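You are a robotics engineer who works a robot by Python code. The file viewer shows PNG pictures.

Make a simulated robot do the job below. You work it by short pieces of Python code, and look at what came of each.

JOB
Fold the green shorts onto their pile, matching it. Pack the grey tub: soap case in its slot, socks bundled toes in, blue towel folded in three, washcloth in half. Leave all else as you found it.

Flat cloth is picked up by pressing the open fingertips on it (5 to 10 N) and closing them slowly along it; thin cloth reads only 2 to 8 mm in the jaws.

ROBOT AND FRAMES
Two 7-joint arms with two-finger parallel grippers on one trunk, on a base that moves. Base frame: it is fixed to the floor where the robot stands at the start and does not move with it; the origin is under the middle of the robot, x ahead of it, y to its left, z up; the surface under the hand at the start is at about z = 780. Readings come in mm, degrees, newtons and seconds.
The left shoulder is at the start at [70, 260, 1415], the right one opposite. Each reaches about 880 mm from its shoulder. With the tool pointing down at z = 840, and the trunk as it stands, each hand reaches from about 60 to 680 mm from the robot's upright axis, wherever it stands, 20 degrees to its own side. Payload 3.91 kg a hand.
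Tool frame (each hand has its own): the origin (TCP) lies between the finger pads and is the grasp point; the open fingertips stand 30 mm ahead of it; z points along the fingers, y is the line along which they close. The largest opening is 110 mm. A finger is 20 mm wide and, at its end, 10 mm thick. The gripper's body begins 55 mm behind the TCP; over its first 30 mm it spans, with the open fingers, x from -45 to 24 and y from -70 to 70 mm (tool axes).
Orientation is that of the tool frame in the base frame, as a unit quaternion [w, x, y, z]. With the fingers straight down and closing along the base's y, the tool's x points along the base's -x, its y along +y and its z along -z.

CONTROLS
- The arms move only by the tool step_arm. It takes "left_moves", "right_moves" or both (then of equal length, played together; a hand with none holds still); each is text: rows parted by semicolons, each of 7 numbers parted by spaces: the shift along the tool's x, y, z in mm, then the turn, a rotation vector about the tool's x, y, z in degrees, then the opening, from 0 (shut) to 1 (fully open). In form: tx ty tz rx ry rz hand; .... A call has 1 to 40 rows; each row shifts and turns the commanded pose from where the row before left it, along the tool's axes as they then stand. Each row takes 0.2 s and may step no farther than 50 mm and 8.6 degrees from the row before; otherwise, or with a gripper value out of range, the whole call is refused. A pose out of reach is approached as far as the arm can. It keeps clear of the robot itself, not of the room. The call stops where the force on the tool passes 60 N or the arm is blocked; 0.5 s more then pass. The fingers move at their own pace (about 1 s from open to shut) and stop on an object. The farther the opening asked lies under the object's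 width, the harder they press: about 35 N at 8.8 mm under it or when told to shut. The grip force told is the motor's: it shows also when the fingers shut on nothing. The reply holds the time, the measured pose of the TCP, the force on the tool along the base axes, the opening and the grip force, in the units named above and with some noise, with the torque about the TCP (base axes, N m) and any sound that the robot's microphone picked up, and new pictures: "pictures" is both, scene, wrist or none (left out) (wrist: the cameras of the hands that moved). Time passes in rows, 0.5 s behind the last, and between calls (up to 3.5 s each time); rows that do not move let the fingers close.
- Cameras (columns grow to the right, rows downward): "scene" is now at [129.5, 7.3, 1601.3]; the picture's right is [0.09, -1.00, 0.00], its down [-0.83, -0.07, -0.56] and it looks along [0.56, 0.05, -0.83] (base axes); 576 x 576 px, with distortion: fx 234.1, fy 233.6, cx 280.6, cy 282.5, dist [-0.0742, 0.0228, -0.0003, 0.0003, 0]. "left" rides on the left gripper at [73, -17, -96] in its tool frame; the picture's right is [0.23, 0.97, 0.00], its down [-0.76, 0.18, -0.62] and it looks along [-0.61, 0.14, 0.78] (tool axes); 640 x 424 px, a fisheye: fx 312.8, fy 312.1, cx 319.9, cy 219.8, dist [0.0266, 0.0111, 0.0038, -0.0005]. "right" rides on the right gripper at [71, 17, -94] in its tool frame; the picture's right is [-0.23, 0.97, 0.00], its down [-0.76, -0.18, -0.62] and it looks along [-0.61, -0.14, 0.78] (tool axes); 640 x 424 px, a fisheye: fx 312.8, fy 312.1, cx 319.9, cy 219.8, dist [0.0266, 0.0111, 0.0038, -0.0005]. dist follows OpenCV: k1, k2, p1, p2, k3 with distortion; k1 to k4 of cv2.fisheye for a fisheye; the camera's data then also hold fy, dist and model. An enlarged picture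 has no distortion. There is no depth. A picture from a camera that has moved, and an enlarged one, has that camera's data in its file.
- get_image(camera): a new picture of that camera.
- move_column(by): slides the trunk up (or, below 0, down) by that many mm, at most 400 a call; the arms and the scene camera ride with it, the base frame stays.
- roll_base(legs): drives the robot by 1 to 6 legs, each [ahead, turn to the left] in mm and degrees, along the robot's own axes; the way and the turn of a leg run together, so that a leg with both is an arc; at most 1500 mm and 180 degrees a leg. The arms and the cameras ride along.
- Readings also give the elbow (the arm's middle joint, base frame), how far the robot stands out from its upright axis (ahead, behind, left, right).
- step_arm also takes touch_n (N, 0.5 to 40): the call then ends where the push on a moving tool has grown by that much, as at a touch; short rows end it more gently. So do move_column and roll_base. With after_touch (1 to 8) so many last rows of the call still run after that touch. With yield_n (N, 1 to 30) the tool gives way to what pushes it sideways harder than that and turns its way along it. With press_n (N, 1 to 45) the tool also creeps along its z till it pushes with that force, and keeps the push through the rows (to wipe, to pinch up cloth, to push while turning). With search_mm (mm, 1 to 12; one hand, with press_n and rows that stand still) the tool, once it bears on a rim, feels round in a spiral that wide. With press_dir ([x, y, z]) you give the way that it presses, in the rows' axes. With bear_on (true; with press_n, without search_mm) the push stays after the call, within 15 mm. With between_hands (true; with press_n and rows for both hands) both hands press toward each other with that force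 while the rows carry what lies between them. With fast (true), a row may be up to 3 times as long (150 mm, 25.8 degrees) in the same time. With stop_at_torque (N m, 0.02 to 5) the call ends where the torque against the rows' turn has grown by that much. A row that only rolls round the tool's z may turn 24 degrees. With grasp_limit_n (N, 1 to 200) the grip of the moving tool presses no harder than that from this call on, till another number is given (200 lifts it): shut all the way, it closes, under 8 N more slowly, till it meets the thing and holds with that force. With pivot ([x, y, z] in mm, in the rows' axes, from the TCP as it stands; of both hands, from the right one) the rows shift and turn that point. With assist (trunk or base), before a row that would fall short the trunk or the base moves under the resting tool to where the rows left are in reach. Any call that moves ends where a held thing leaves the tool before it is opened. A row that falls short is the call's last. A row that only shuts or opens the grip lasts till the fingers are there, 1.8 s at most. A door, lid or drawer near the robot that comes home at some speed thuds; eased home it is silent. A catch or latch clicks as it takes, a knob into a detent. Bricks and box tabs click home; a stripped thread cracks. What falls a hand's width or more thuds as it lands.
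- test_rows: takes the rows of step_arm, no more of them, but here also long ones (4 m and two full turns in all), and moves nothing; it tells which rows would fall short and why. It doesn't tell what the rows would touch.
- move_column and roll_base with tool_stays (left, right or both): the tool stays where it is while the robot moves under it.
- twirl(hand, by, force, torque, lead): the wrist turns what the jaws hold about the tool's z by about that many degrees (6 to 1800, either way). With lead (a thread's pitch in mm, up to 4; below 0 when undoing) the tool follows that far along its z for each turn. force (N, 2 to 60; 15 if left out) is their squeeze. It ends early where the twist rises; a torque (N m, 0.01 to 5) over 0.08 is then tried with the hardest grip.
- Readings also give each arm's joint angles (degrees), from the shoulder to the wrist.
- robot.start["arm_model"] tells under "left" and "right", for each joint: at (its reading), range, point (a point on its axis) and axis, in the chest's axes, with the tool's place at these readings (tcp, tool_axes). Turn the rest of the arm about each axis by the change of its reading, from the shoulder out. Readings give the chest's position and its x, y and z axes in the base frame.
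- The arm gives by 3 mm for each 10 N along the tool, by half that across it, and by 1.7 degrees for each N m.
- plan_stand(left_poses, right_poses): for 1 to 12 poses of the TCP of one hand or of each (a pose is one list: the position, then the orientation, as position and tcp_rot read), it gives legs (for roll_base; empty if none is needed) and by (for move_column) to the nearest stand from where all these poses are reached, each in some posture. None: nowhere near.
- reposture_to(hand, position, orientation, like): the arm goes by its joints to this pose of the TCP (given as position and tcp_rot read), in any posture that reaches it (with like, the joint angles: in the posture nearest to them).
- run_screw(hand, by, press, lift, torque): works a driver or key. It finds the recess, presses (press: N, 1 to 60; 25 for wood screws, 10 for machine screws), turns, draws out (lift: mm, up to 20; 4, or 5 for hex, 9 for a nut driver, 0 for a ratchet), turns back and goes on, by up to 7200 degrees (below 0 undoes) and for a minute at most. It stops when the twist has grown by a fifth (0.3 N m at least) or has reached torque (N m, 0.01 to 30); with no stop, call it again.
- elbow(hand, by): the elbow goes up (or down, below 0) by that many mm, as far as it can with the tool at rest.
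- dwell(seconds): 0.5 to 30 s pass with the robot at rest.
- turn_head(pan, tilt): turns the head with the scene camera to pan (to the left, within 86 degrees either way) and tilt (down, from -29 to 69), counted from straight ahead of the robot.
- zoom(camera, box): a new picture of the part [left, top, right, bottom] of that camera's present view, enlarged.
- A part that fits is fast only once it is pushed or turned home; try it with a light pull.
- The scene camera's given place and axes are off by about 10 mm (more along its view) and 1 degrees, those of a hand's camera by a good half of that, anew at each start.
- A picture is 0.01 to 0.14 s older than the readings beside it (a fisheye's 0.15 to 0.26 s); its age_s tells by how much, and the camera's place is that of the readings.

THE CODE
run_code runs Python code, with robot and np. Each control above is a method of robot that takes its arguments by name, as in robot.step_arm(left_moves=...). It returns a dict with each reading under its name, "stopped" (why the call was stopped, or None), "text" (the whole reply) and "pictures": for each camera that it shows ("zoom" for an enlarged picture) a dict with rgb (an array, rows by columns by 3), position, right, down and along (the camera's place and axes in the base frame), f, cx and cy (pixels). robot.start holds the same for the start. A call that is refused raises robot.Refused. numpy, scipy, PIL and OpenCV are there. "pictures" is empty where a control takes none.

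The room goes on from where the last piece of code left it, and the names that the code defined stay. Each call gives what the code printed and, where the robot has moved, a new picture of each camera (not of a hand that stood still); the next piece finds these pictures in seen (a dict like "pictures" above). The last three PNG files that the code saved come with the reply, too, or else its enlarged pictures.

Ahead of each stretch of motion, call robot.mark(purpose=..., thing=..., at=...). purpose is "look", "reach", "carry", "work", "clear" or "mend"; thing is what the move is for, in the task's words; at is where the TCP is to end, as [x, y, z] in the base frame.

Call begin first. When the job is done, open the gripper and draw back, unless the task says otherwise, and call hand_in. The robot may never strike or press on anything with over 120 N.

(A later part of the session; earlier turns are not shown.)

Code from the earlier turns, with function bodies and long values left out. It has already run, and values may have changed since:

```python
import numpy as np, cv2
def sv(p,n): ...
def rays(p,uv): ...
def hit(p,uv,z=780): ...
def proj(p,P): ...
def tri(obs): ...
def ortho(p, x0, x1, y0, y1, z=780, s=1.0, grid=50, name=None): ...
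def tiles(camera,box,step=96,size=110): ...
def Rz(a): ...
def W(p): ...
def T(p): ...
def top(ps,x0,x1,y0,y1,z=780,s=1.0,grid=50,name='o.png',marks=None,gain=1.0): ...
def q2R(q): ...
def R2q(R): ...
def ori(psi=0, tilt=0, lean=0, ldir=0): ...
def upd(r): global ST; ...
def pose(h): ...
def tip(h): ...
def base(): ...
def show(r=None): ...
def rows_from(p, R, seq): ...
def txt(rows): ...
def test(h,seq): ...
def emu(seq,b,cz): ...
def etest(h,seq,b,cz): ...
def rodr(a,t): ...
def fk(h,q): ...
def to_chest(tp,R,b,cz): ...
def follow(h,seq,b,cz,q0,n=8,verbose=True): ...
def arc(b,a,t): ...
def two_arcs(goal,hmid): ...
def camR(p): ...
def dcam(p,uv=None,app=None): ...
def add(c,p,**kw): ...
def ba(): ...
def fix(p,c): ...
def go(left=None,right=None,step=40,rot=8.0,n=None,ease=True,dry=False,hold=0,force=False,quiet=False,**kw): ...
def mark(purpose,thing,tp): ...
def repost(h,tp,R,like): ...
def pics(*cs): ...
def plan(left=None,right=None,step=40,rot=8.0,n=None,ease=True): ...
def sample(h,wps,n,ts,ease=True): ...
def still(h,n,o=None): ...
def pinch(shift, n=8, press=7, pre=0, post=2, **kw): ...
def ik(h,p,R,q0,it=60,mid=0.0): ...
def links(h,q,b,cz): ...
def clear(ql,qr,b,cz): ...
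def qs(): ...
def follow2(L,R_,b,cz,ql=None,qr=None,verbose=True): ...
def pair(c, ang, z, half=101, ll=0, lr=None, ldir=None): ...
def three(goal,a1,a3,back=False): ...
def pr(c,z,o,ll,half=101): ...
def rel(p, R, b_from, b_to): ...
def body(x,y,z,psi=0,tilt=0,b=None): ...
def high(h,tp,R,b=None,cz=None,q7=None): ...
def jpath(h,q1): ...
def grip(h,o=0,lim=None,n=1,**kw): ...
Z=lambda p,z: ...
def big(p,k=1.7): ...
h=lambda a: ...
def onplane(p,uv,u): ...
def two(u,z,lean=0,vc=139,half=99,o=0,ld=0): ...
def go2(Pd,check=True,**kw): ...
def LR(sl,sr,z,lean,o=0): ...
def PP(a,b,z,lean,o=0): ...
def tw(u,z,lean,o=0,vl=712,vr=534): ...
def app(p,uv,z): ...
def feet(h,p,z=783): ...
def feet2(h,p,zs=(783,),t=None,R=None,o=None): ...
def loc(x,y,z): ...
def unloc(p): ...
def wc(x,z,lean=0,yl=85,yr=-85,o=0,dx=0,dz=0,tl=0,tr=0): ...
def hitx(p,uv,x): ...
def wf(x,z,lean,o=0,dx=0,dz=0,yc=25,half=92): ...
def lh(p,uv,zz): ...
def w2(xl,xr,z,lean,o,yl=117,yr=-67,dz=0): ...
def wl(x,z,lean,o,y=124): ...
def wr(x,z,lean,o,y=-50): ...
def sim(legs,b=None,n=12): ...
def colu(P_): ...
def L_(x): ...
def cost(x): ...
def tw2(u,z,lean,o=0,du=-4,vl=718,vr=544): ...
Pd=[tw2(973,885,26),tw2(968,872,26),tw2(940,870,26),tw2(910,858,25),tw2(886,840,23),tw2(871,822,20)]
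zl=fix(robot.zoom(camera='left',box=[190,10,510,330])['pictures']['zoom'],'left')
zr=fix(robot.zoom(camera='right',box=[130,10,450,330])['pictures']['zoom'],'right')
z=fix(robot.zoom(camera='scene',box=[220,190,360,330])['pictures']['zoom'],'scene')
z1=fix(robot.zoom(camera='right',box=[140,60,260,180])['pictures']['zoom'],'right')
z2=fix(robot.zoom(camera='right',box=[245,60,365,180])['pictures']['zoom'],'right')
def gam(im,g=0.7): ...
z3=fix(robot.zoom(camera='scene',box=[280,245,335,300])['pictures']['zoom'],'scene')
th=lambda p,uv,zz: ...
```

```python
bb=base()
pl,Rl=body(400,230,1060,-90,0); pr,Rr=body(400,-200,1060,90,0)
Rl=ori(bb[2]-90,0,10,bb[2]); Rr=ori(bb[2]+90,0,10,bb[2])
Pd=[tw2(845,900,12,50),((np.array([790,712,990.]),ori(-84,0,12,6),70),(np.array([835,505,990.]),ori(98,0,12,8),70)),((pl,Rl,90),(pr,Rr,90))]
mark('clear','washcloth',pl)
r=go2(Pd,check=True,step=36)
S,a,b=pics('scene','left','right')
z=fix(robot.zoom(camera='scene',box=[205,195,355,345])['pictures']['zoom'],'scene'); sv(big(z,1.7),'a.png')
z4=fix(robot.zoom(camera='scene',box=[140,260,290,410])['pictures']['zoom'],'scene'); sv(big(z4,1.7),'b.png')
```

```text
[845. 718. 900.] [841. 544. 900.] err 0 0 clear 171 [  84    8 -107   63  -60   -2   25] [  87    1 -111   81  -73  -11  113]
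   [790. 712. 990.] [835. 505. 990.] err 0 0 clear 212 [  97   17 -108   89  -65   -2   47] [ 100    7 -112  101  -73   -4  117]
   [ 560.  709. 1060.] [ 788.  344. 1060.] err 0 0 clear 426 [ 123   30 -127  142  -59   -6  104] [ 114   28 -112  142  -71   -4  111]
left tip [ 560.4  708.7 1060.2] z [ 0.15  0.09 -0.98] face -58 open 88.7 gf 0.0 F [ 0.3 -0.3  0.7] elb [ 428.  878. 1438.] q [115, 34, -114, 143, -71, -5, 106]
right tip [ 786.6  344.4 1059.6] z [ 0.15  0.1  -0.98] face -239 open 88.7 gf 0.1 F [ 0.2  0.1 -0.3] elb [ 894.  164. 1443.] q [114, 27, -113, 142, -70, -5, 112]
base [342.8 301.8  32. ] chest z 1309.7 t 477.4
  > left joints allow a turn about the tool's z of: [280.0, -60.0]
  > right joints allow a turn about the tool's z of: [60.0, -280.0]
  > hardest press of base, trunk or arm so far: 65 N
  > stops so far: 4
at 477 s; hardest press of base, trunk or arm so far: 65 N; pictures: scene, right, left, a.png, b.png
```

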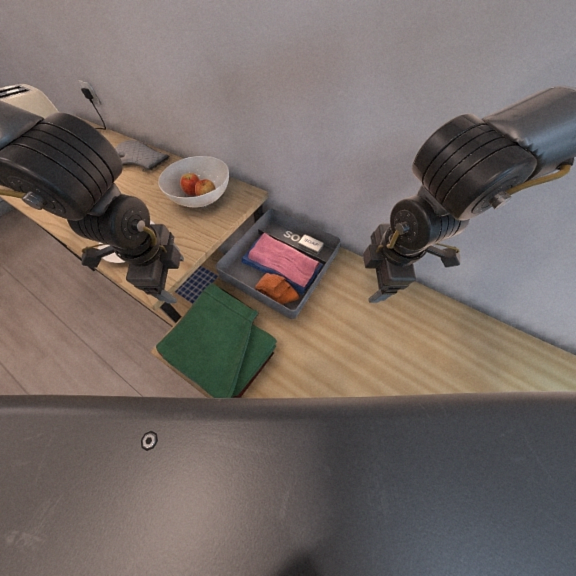

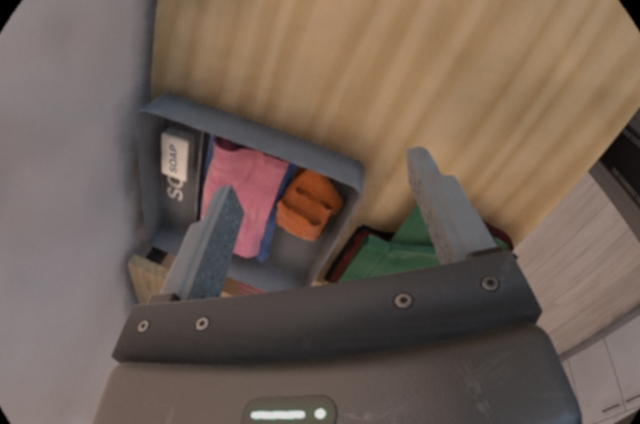

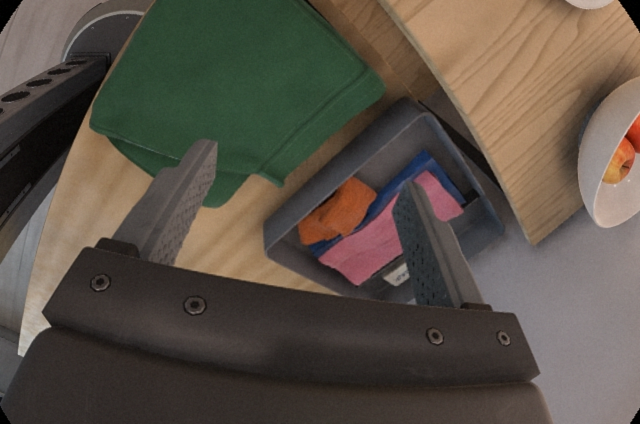

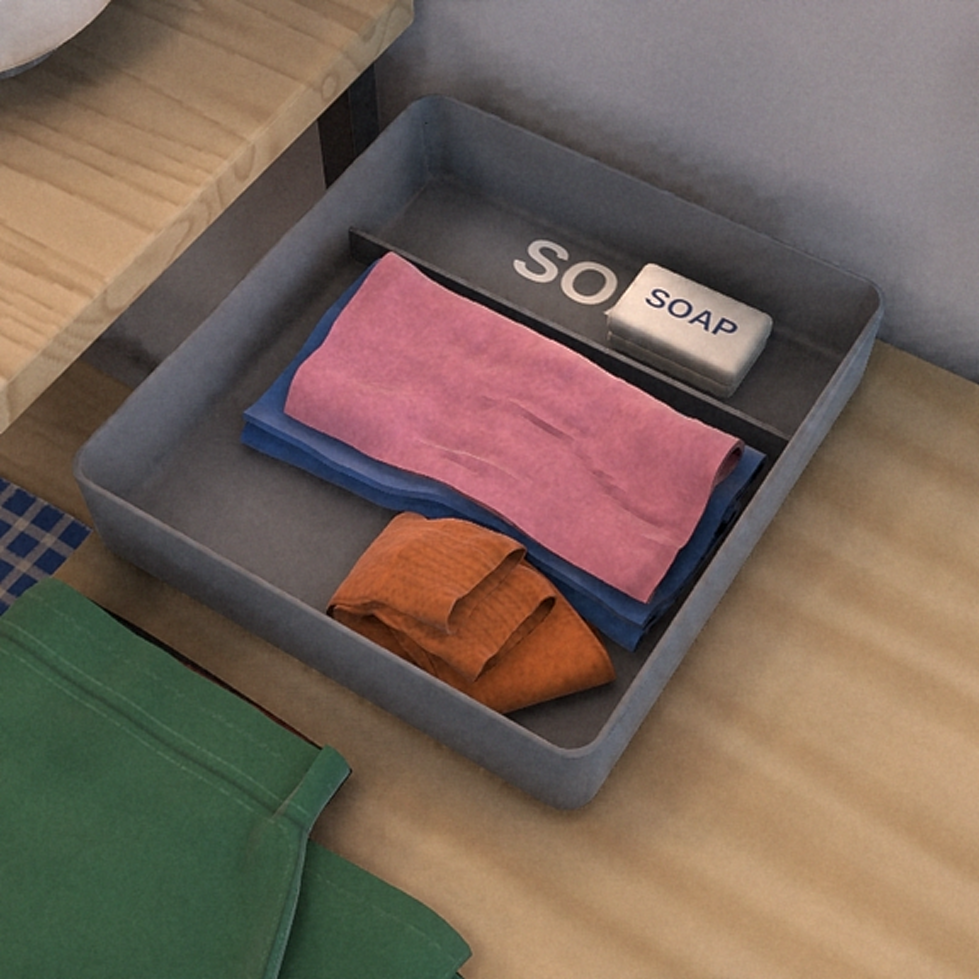

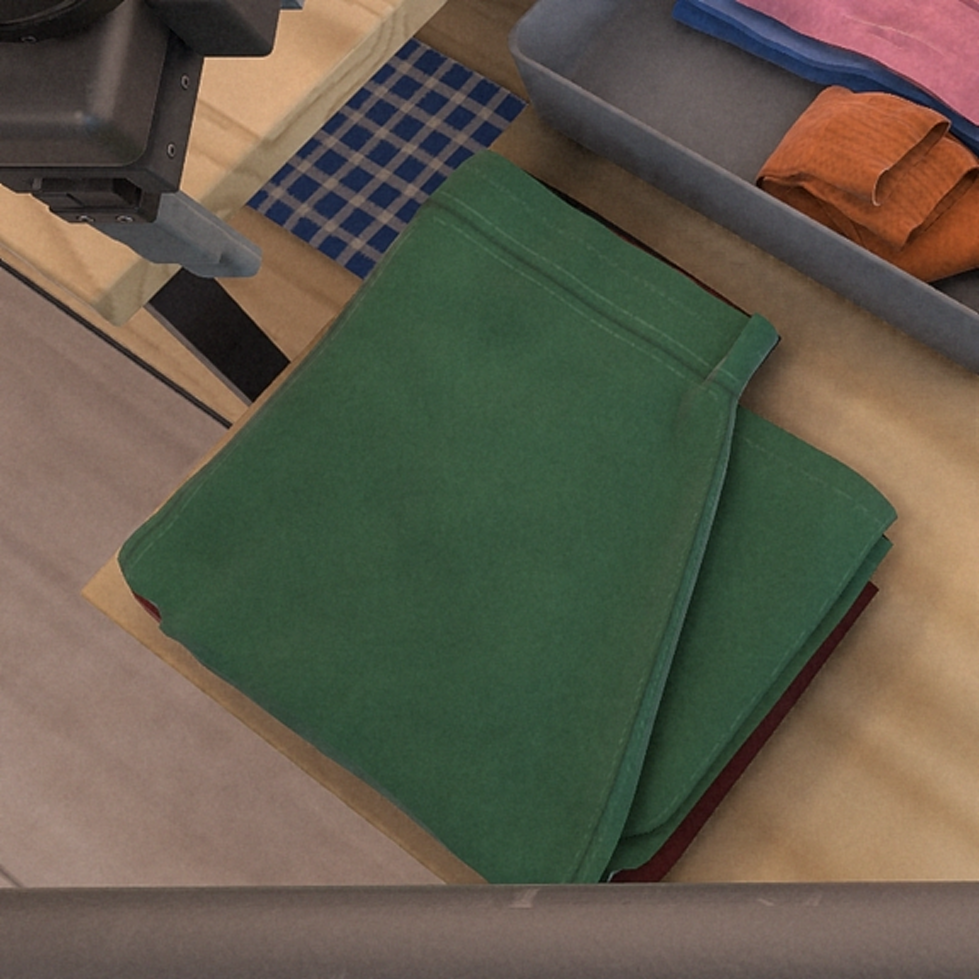

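```python
s0=robot.start['pictures']['scene']
sv(big(s0,1.8),'a.png')
z5=fix(robot.zoom(camera='scene',box=[0,70,260,330])['pictures']['zoom'],'scene'); sv(big(z5,1.7),'b.png')
z6=fix(robot.zoom(camera='scene',box=[160,245,240,325])['pictures']['zoom'],'scene'); sv(big(z6,1.4),'c.png')
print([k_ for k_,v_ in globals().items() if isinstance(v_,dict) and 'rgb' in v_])
```

```text
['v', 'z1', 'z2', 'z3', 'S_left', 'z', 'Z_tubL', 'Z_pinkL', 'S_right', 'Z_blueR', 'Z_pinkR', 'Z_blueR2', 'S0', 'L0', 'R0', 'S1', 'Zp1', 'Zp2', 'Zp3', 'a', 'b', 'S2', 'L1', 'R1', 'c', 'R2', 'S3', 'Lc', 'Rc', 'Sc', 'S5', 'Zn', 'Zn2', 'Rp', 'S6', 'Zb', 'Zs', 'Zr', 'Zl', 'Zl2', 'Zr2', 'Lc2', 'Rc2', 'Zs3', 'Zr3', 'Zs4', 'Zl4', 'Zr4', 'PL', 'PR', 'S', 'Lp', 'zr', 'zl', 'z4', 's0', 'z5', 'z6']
at 477 s; hardest press of base, trunk or arm so far: 65 N; pictures: a.png, b.png, c.png
```

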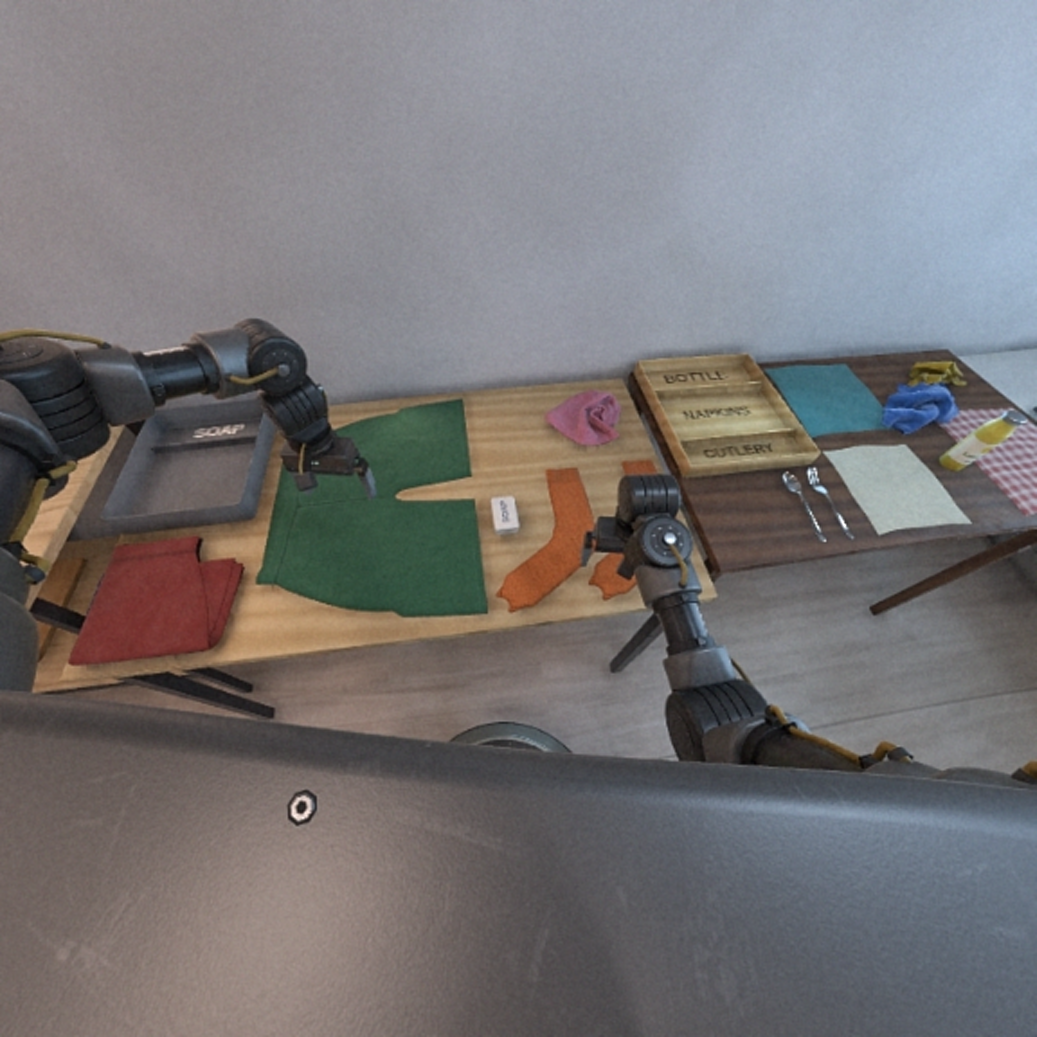

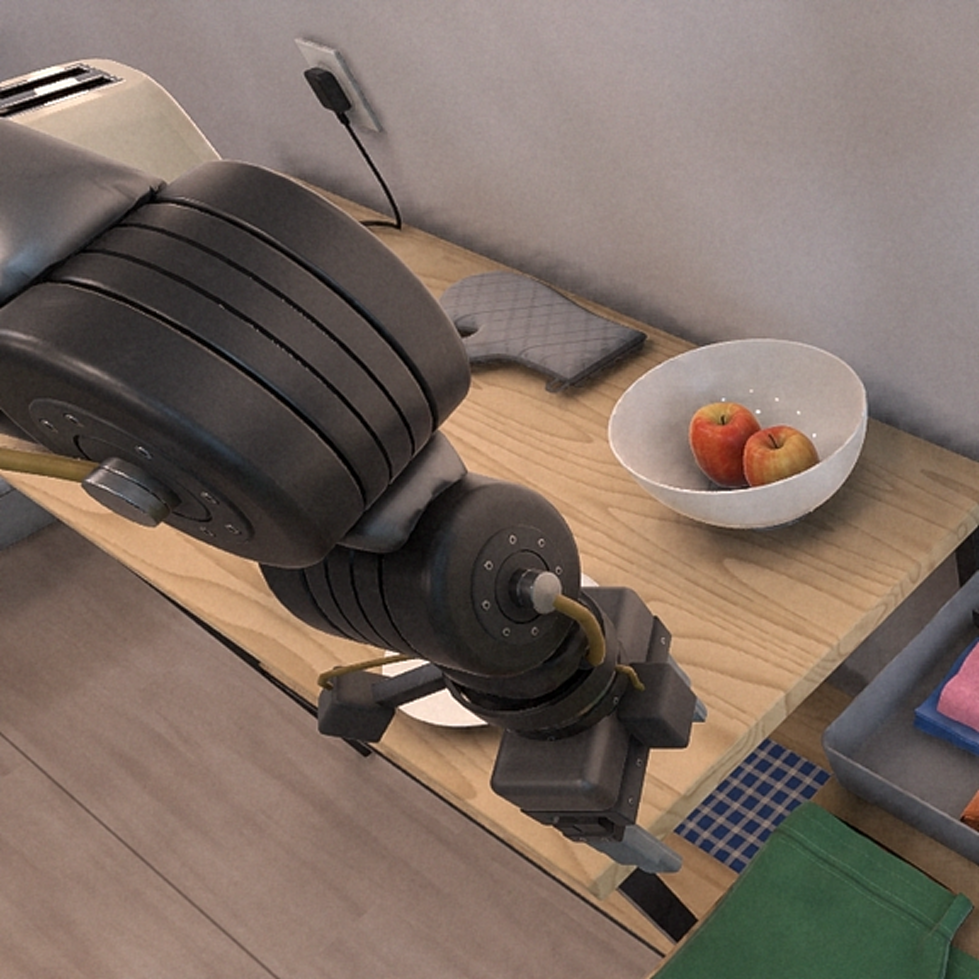

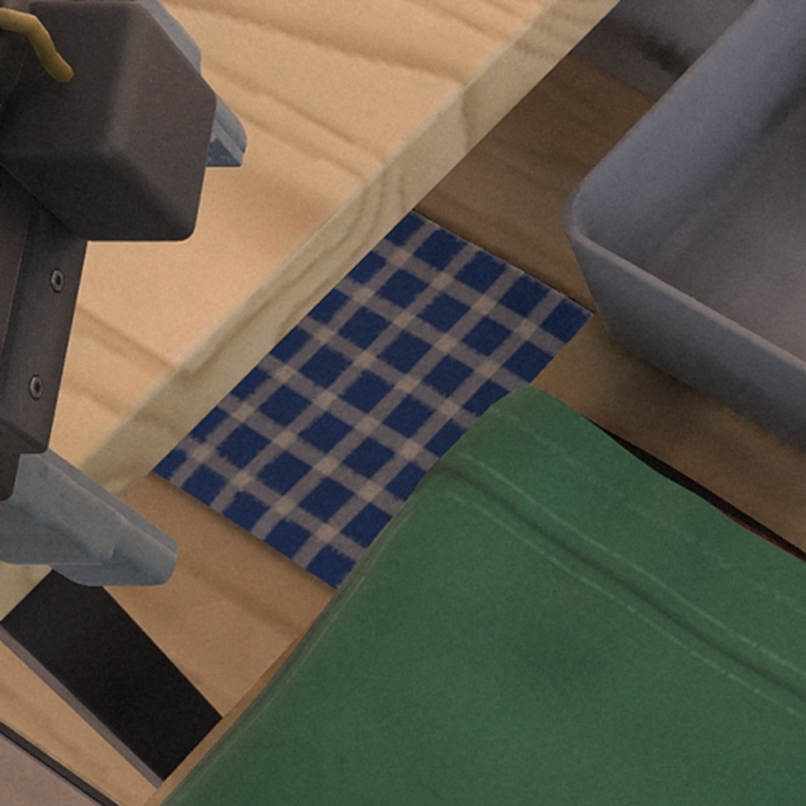

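```python
ims=[cv2.resize(globals()[n]['rgb'],(480,480),interpolation=cv2.INTER_AREA) for n in ('Z_blueR','Z_blueR2','Z_pinkR','Zn','Zn2','Zb')]
sv(np.vstack([np.hstack(ims[:3]),np.hstack(ims[3:])]),'a.png')
```

```text
at 477 s; hardest press of base, trunk or arm so far: 65 N; pictures: a.png
```

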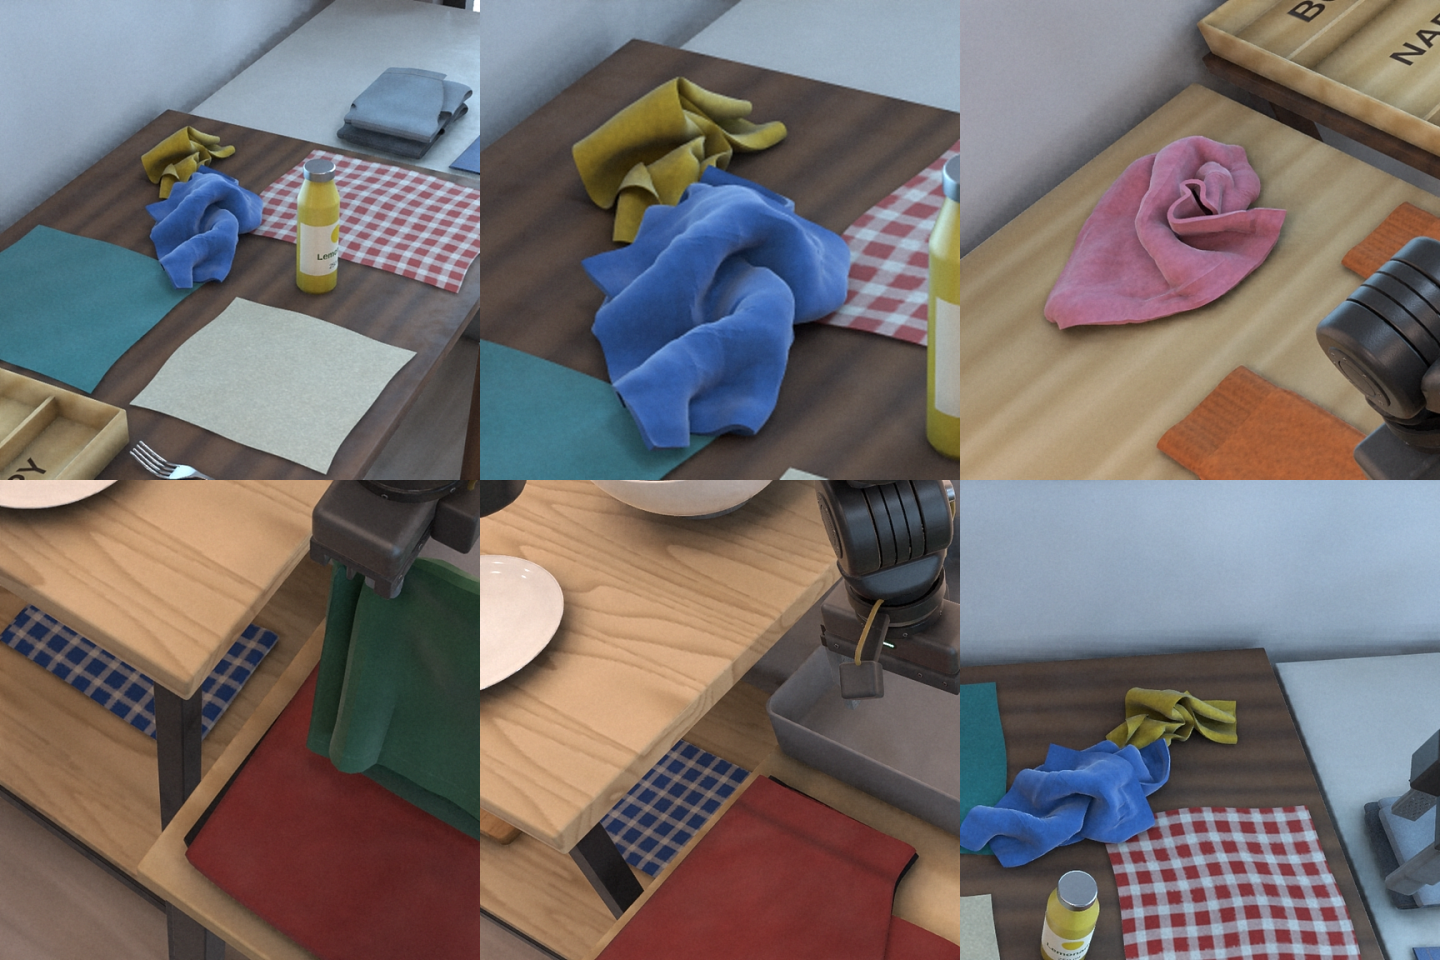

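```python
ns=('S_right','S3','S5','S6','Sc','S2')
ims=[cv2.resize(globals()[n]['rgb'],(576,576),interpolation=cv2.INTER_AREA) for n in ns]
sv(np.vstack([np.hstack(ims[:3]),np.hstack(ims[3:])]),'a.png')
```

```text
at 477 s; hardest press of base, trunk or arm so far: 65 N; pictures: a.png
```

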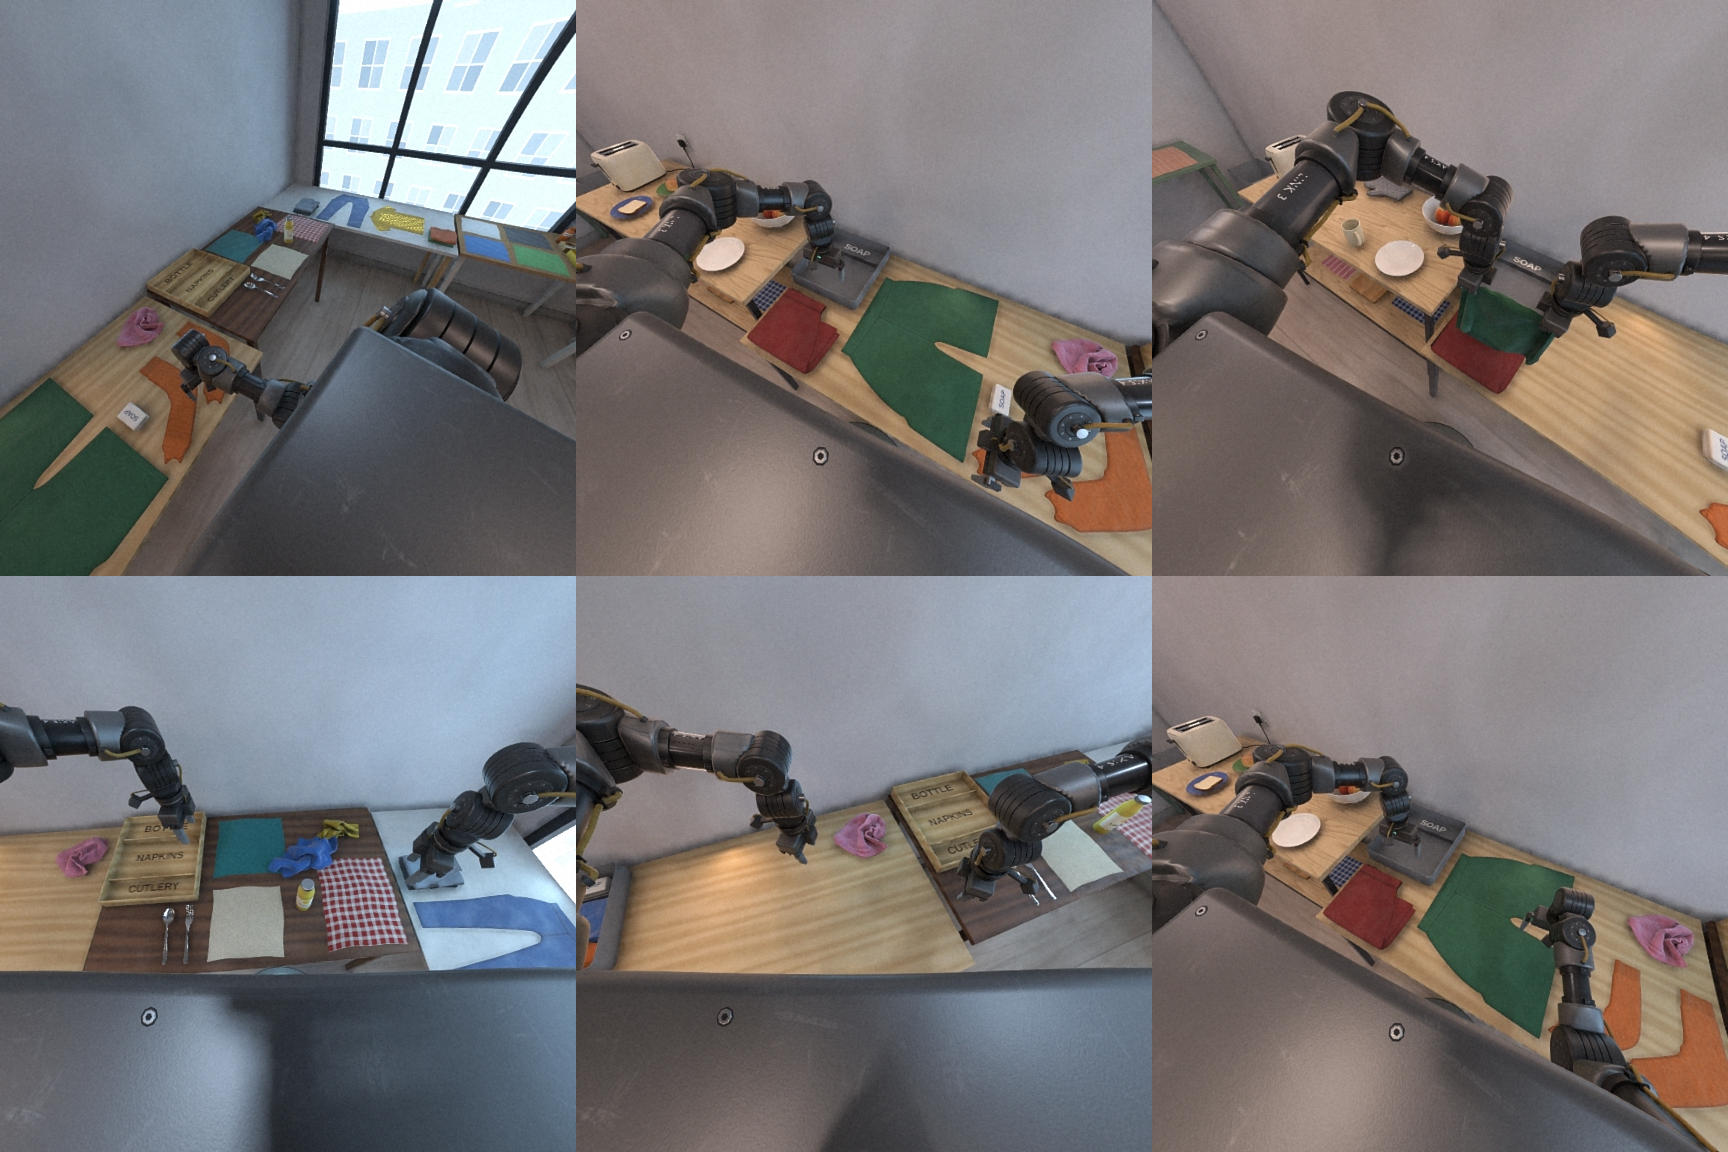

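Request:
hand_in()

```text
Handed in.
```

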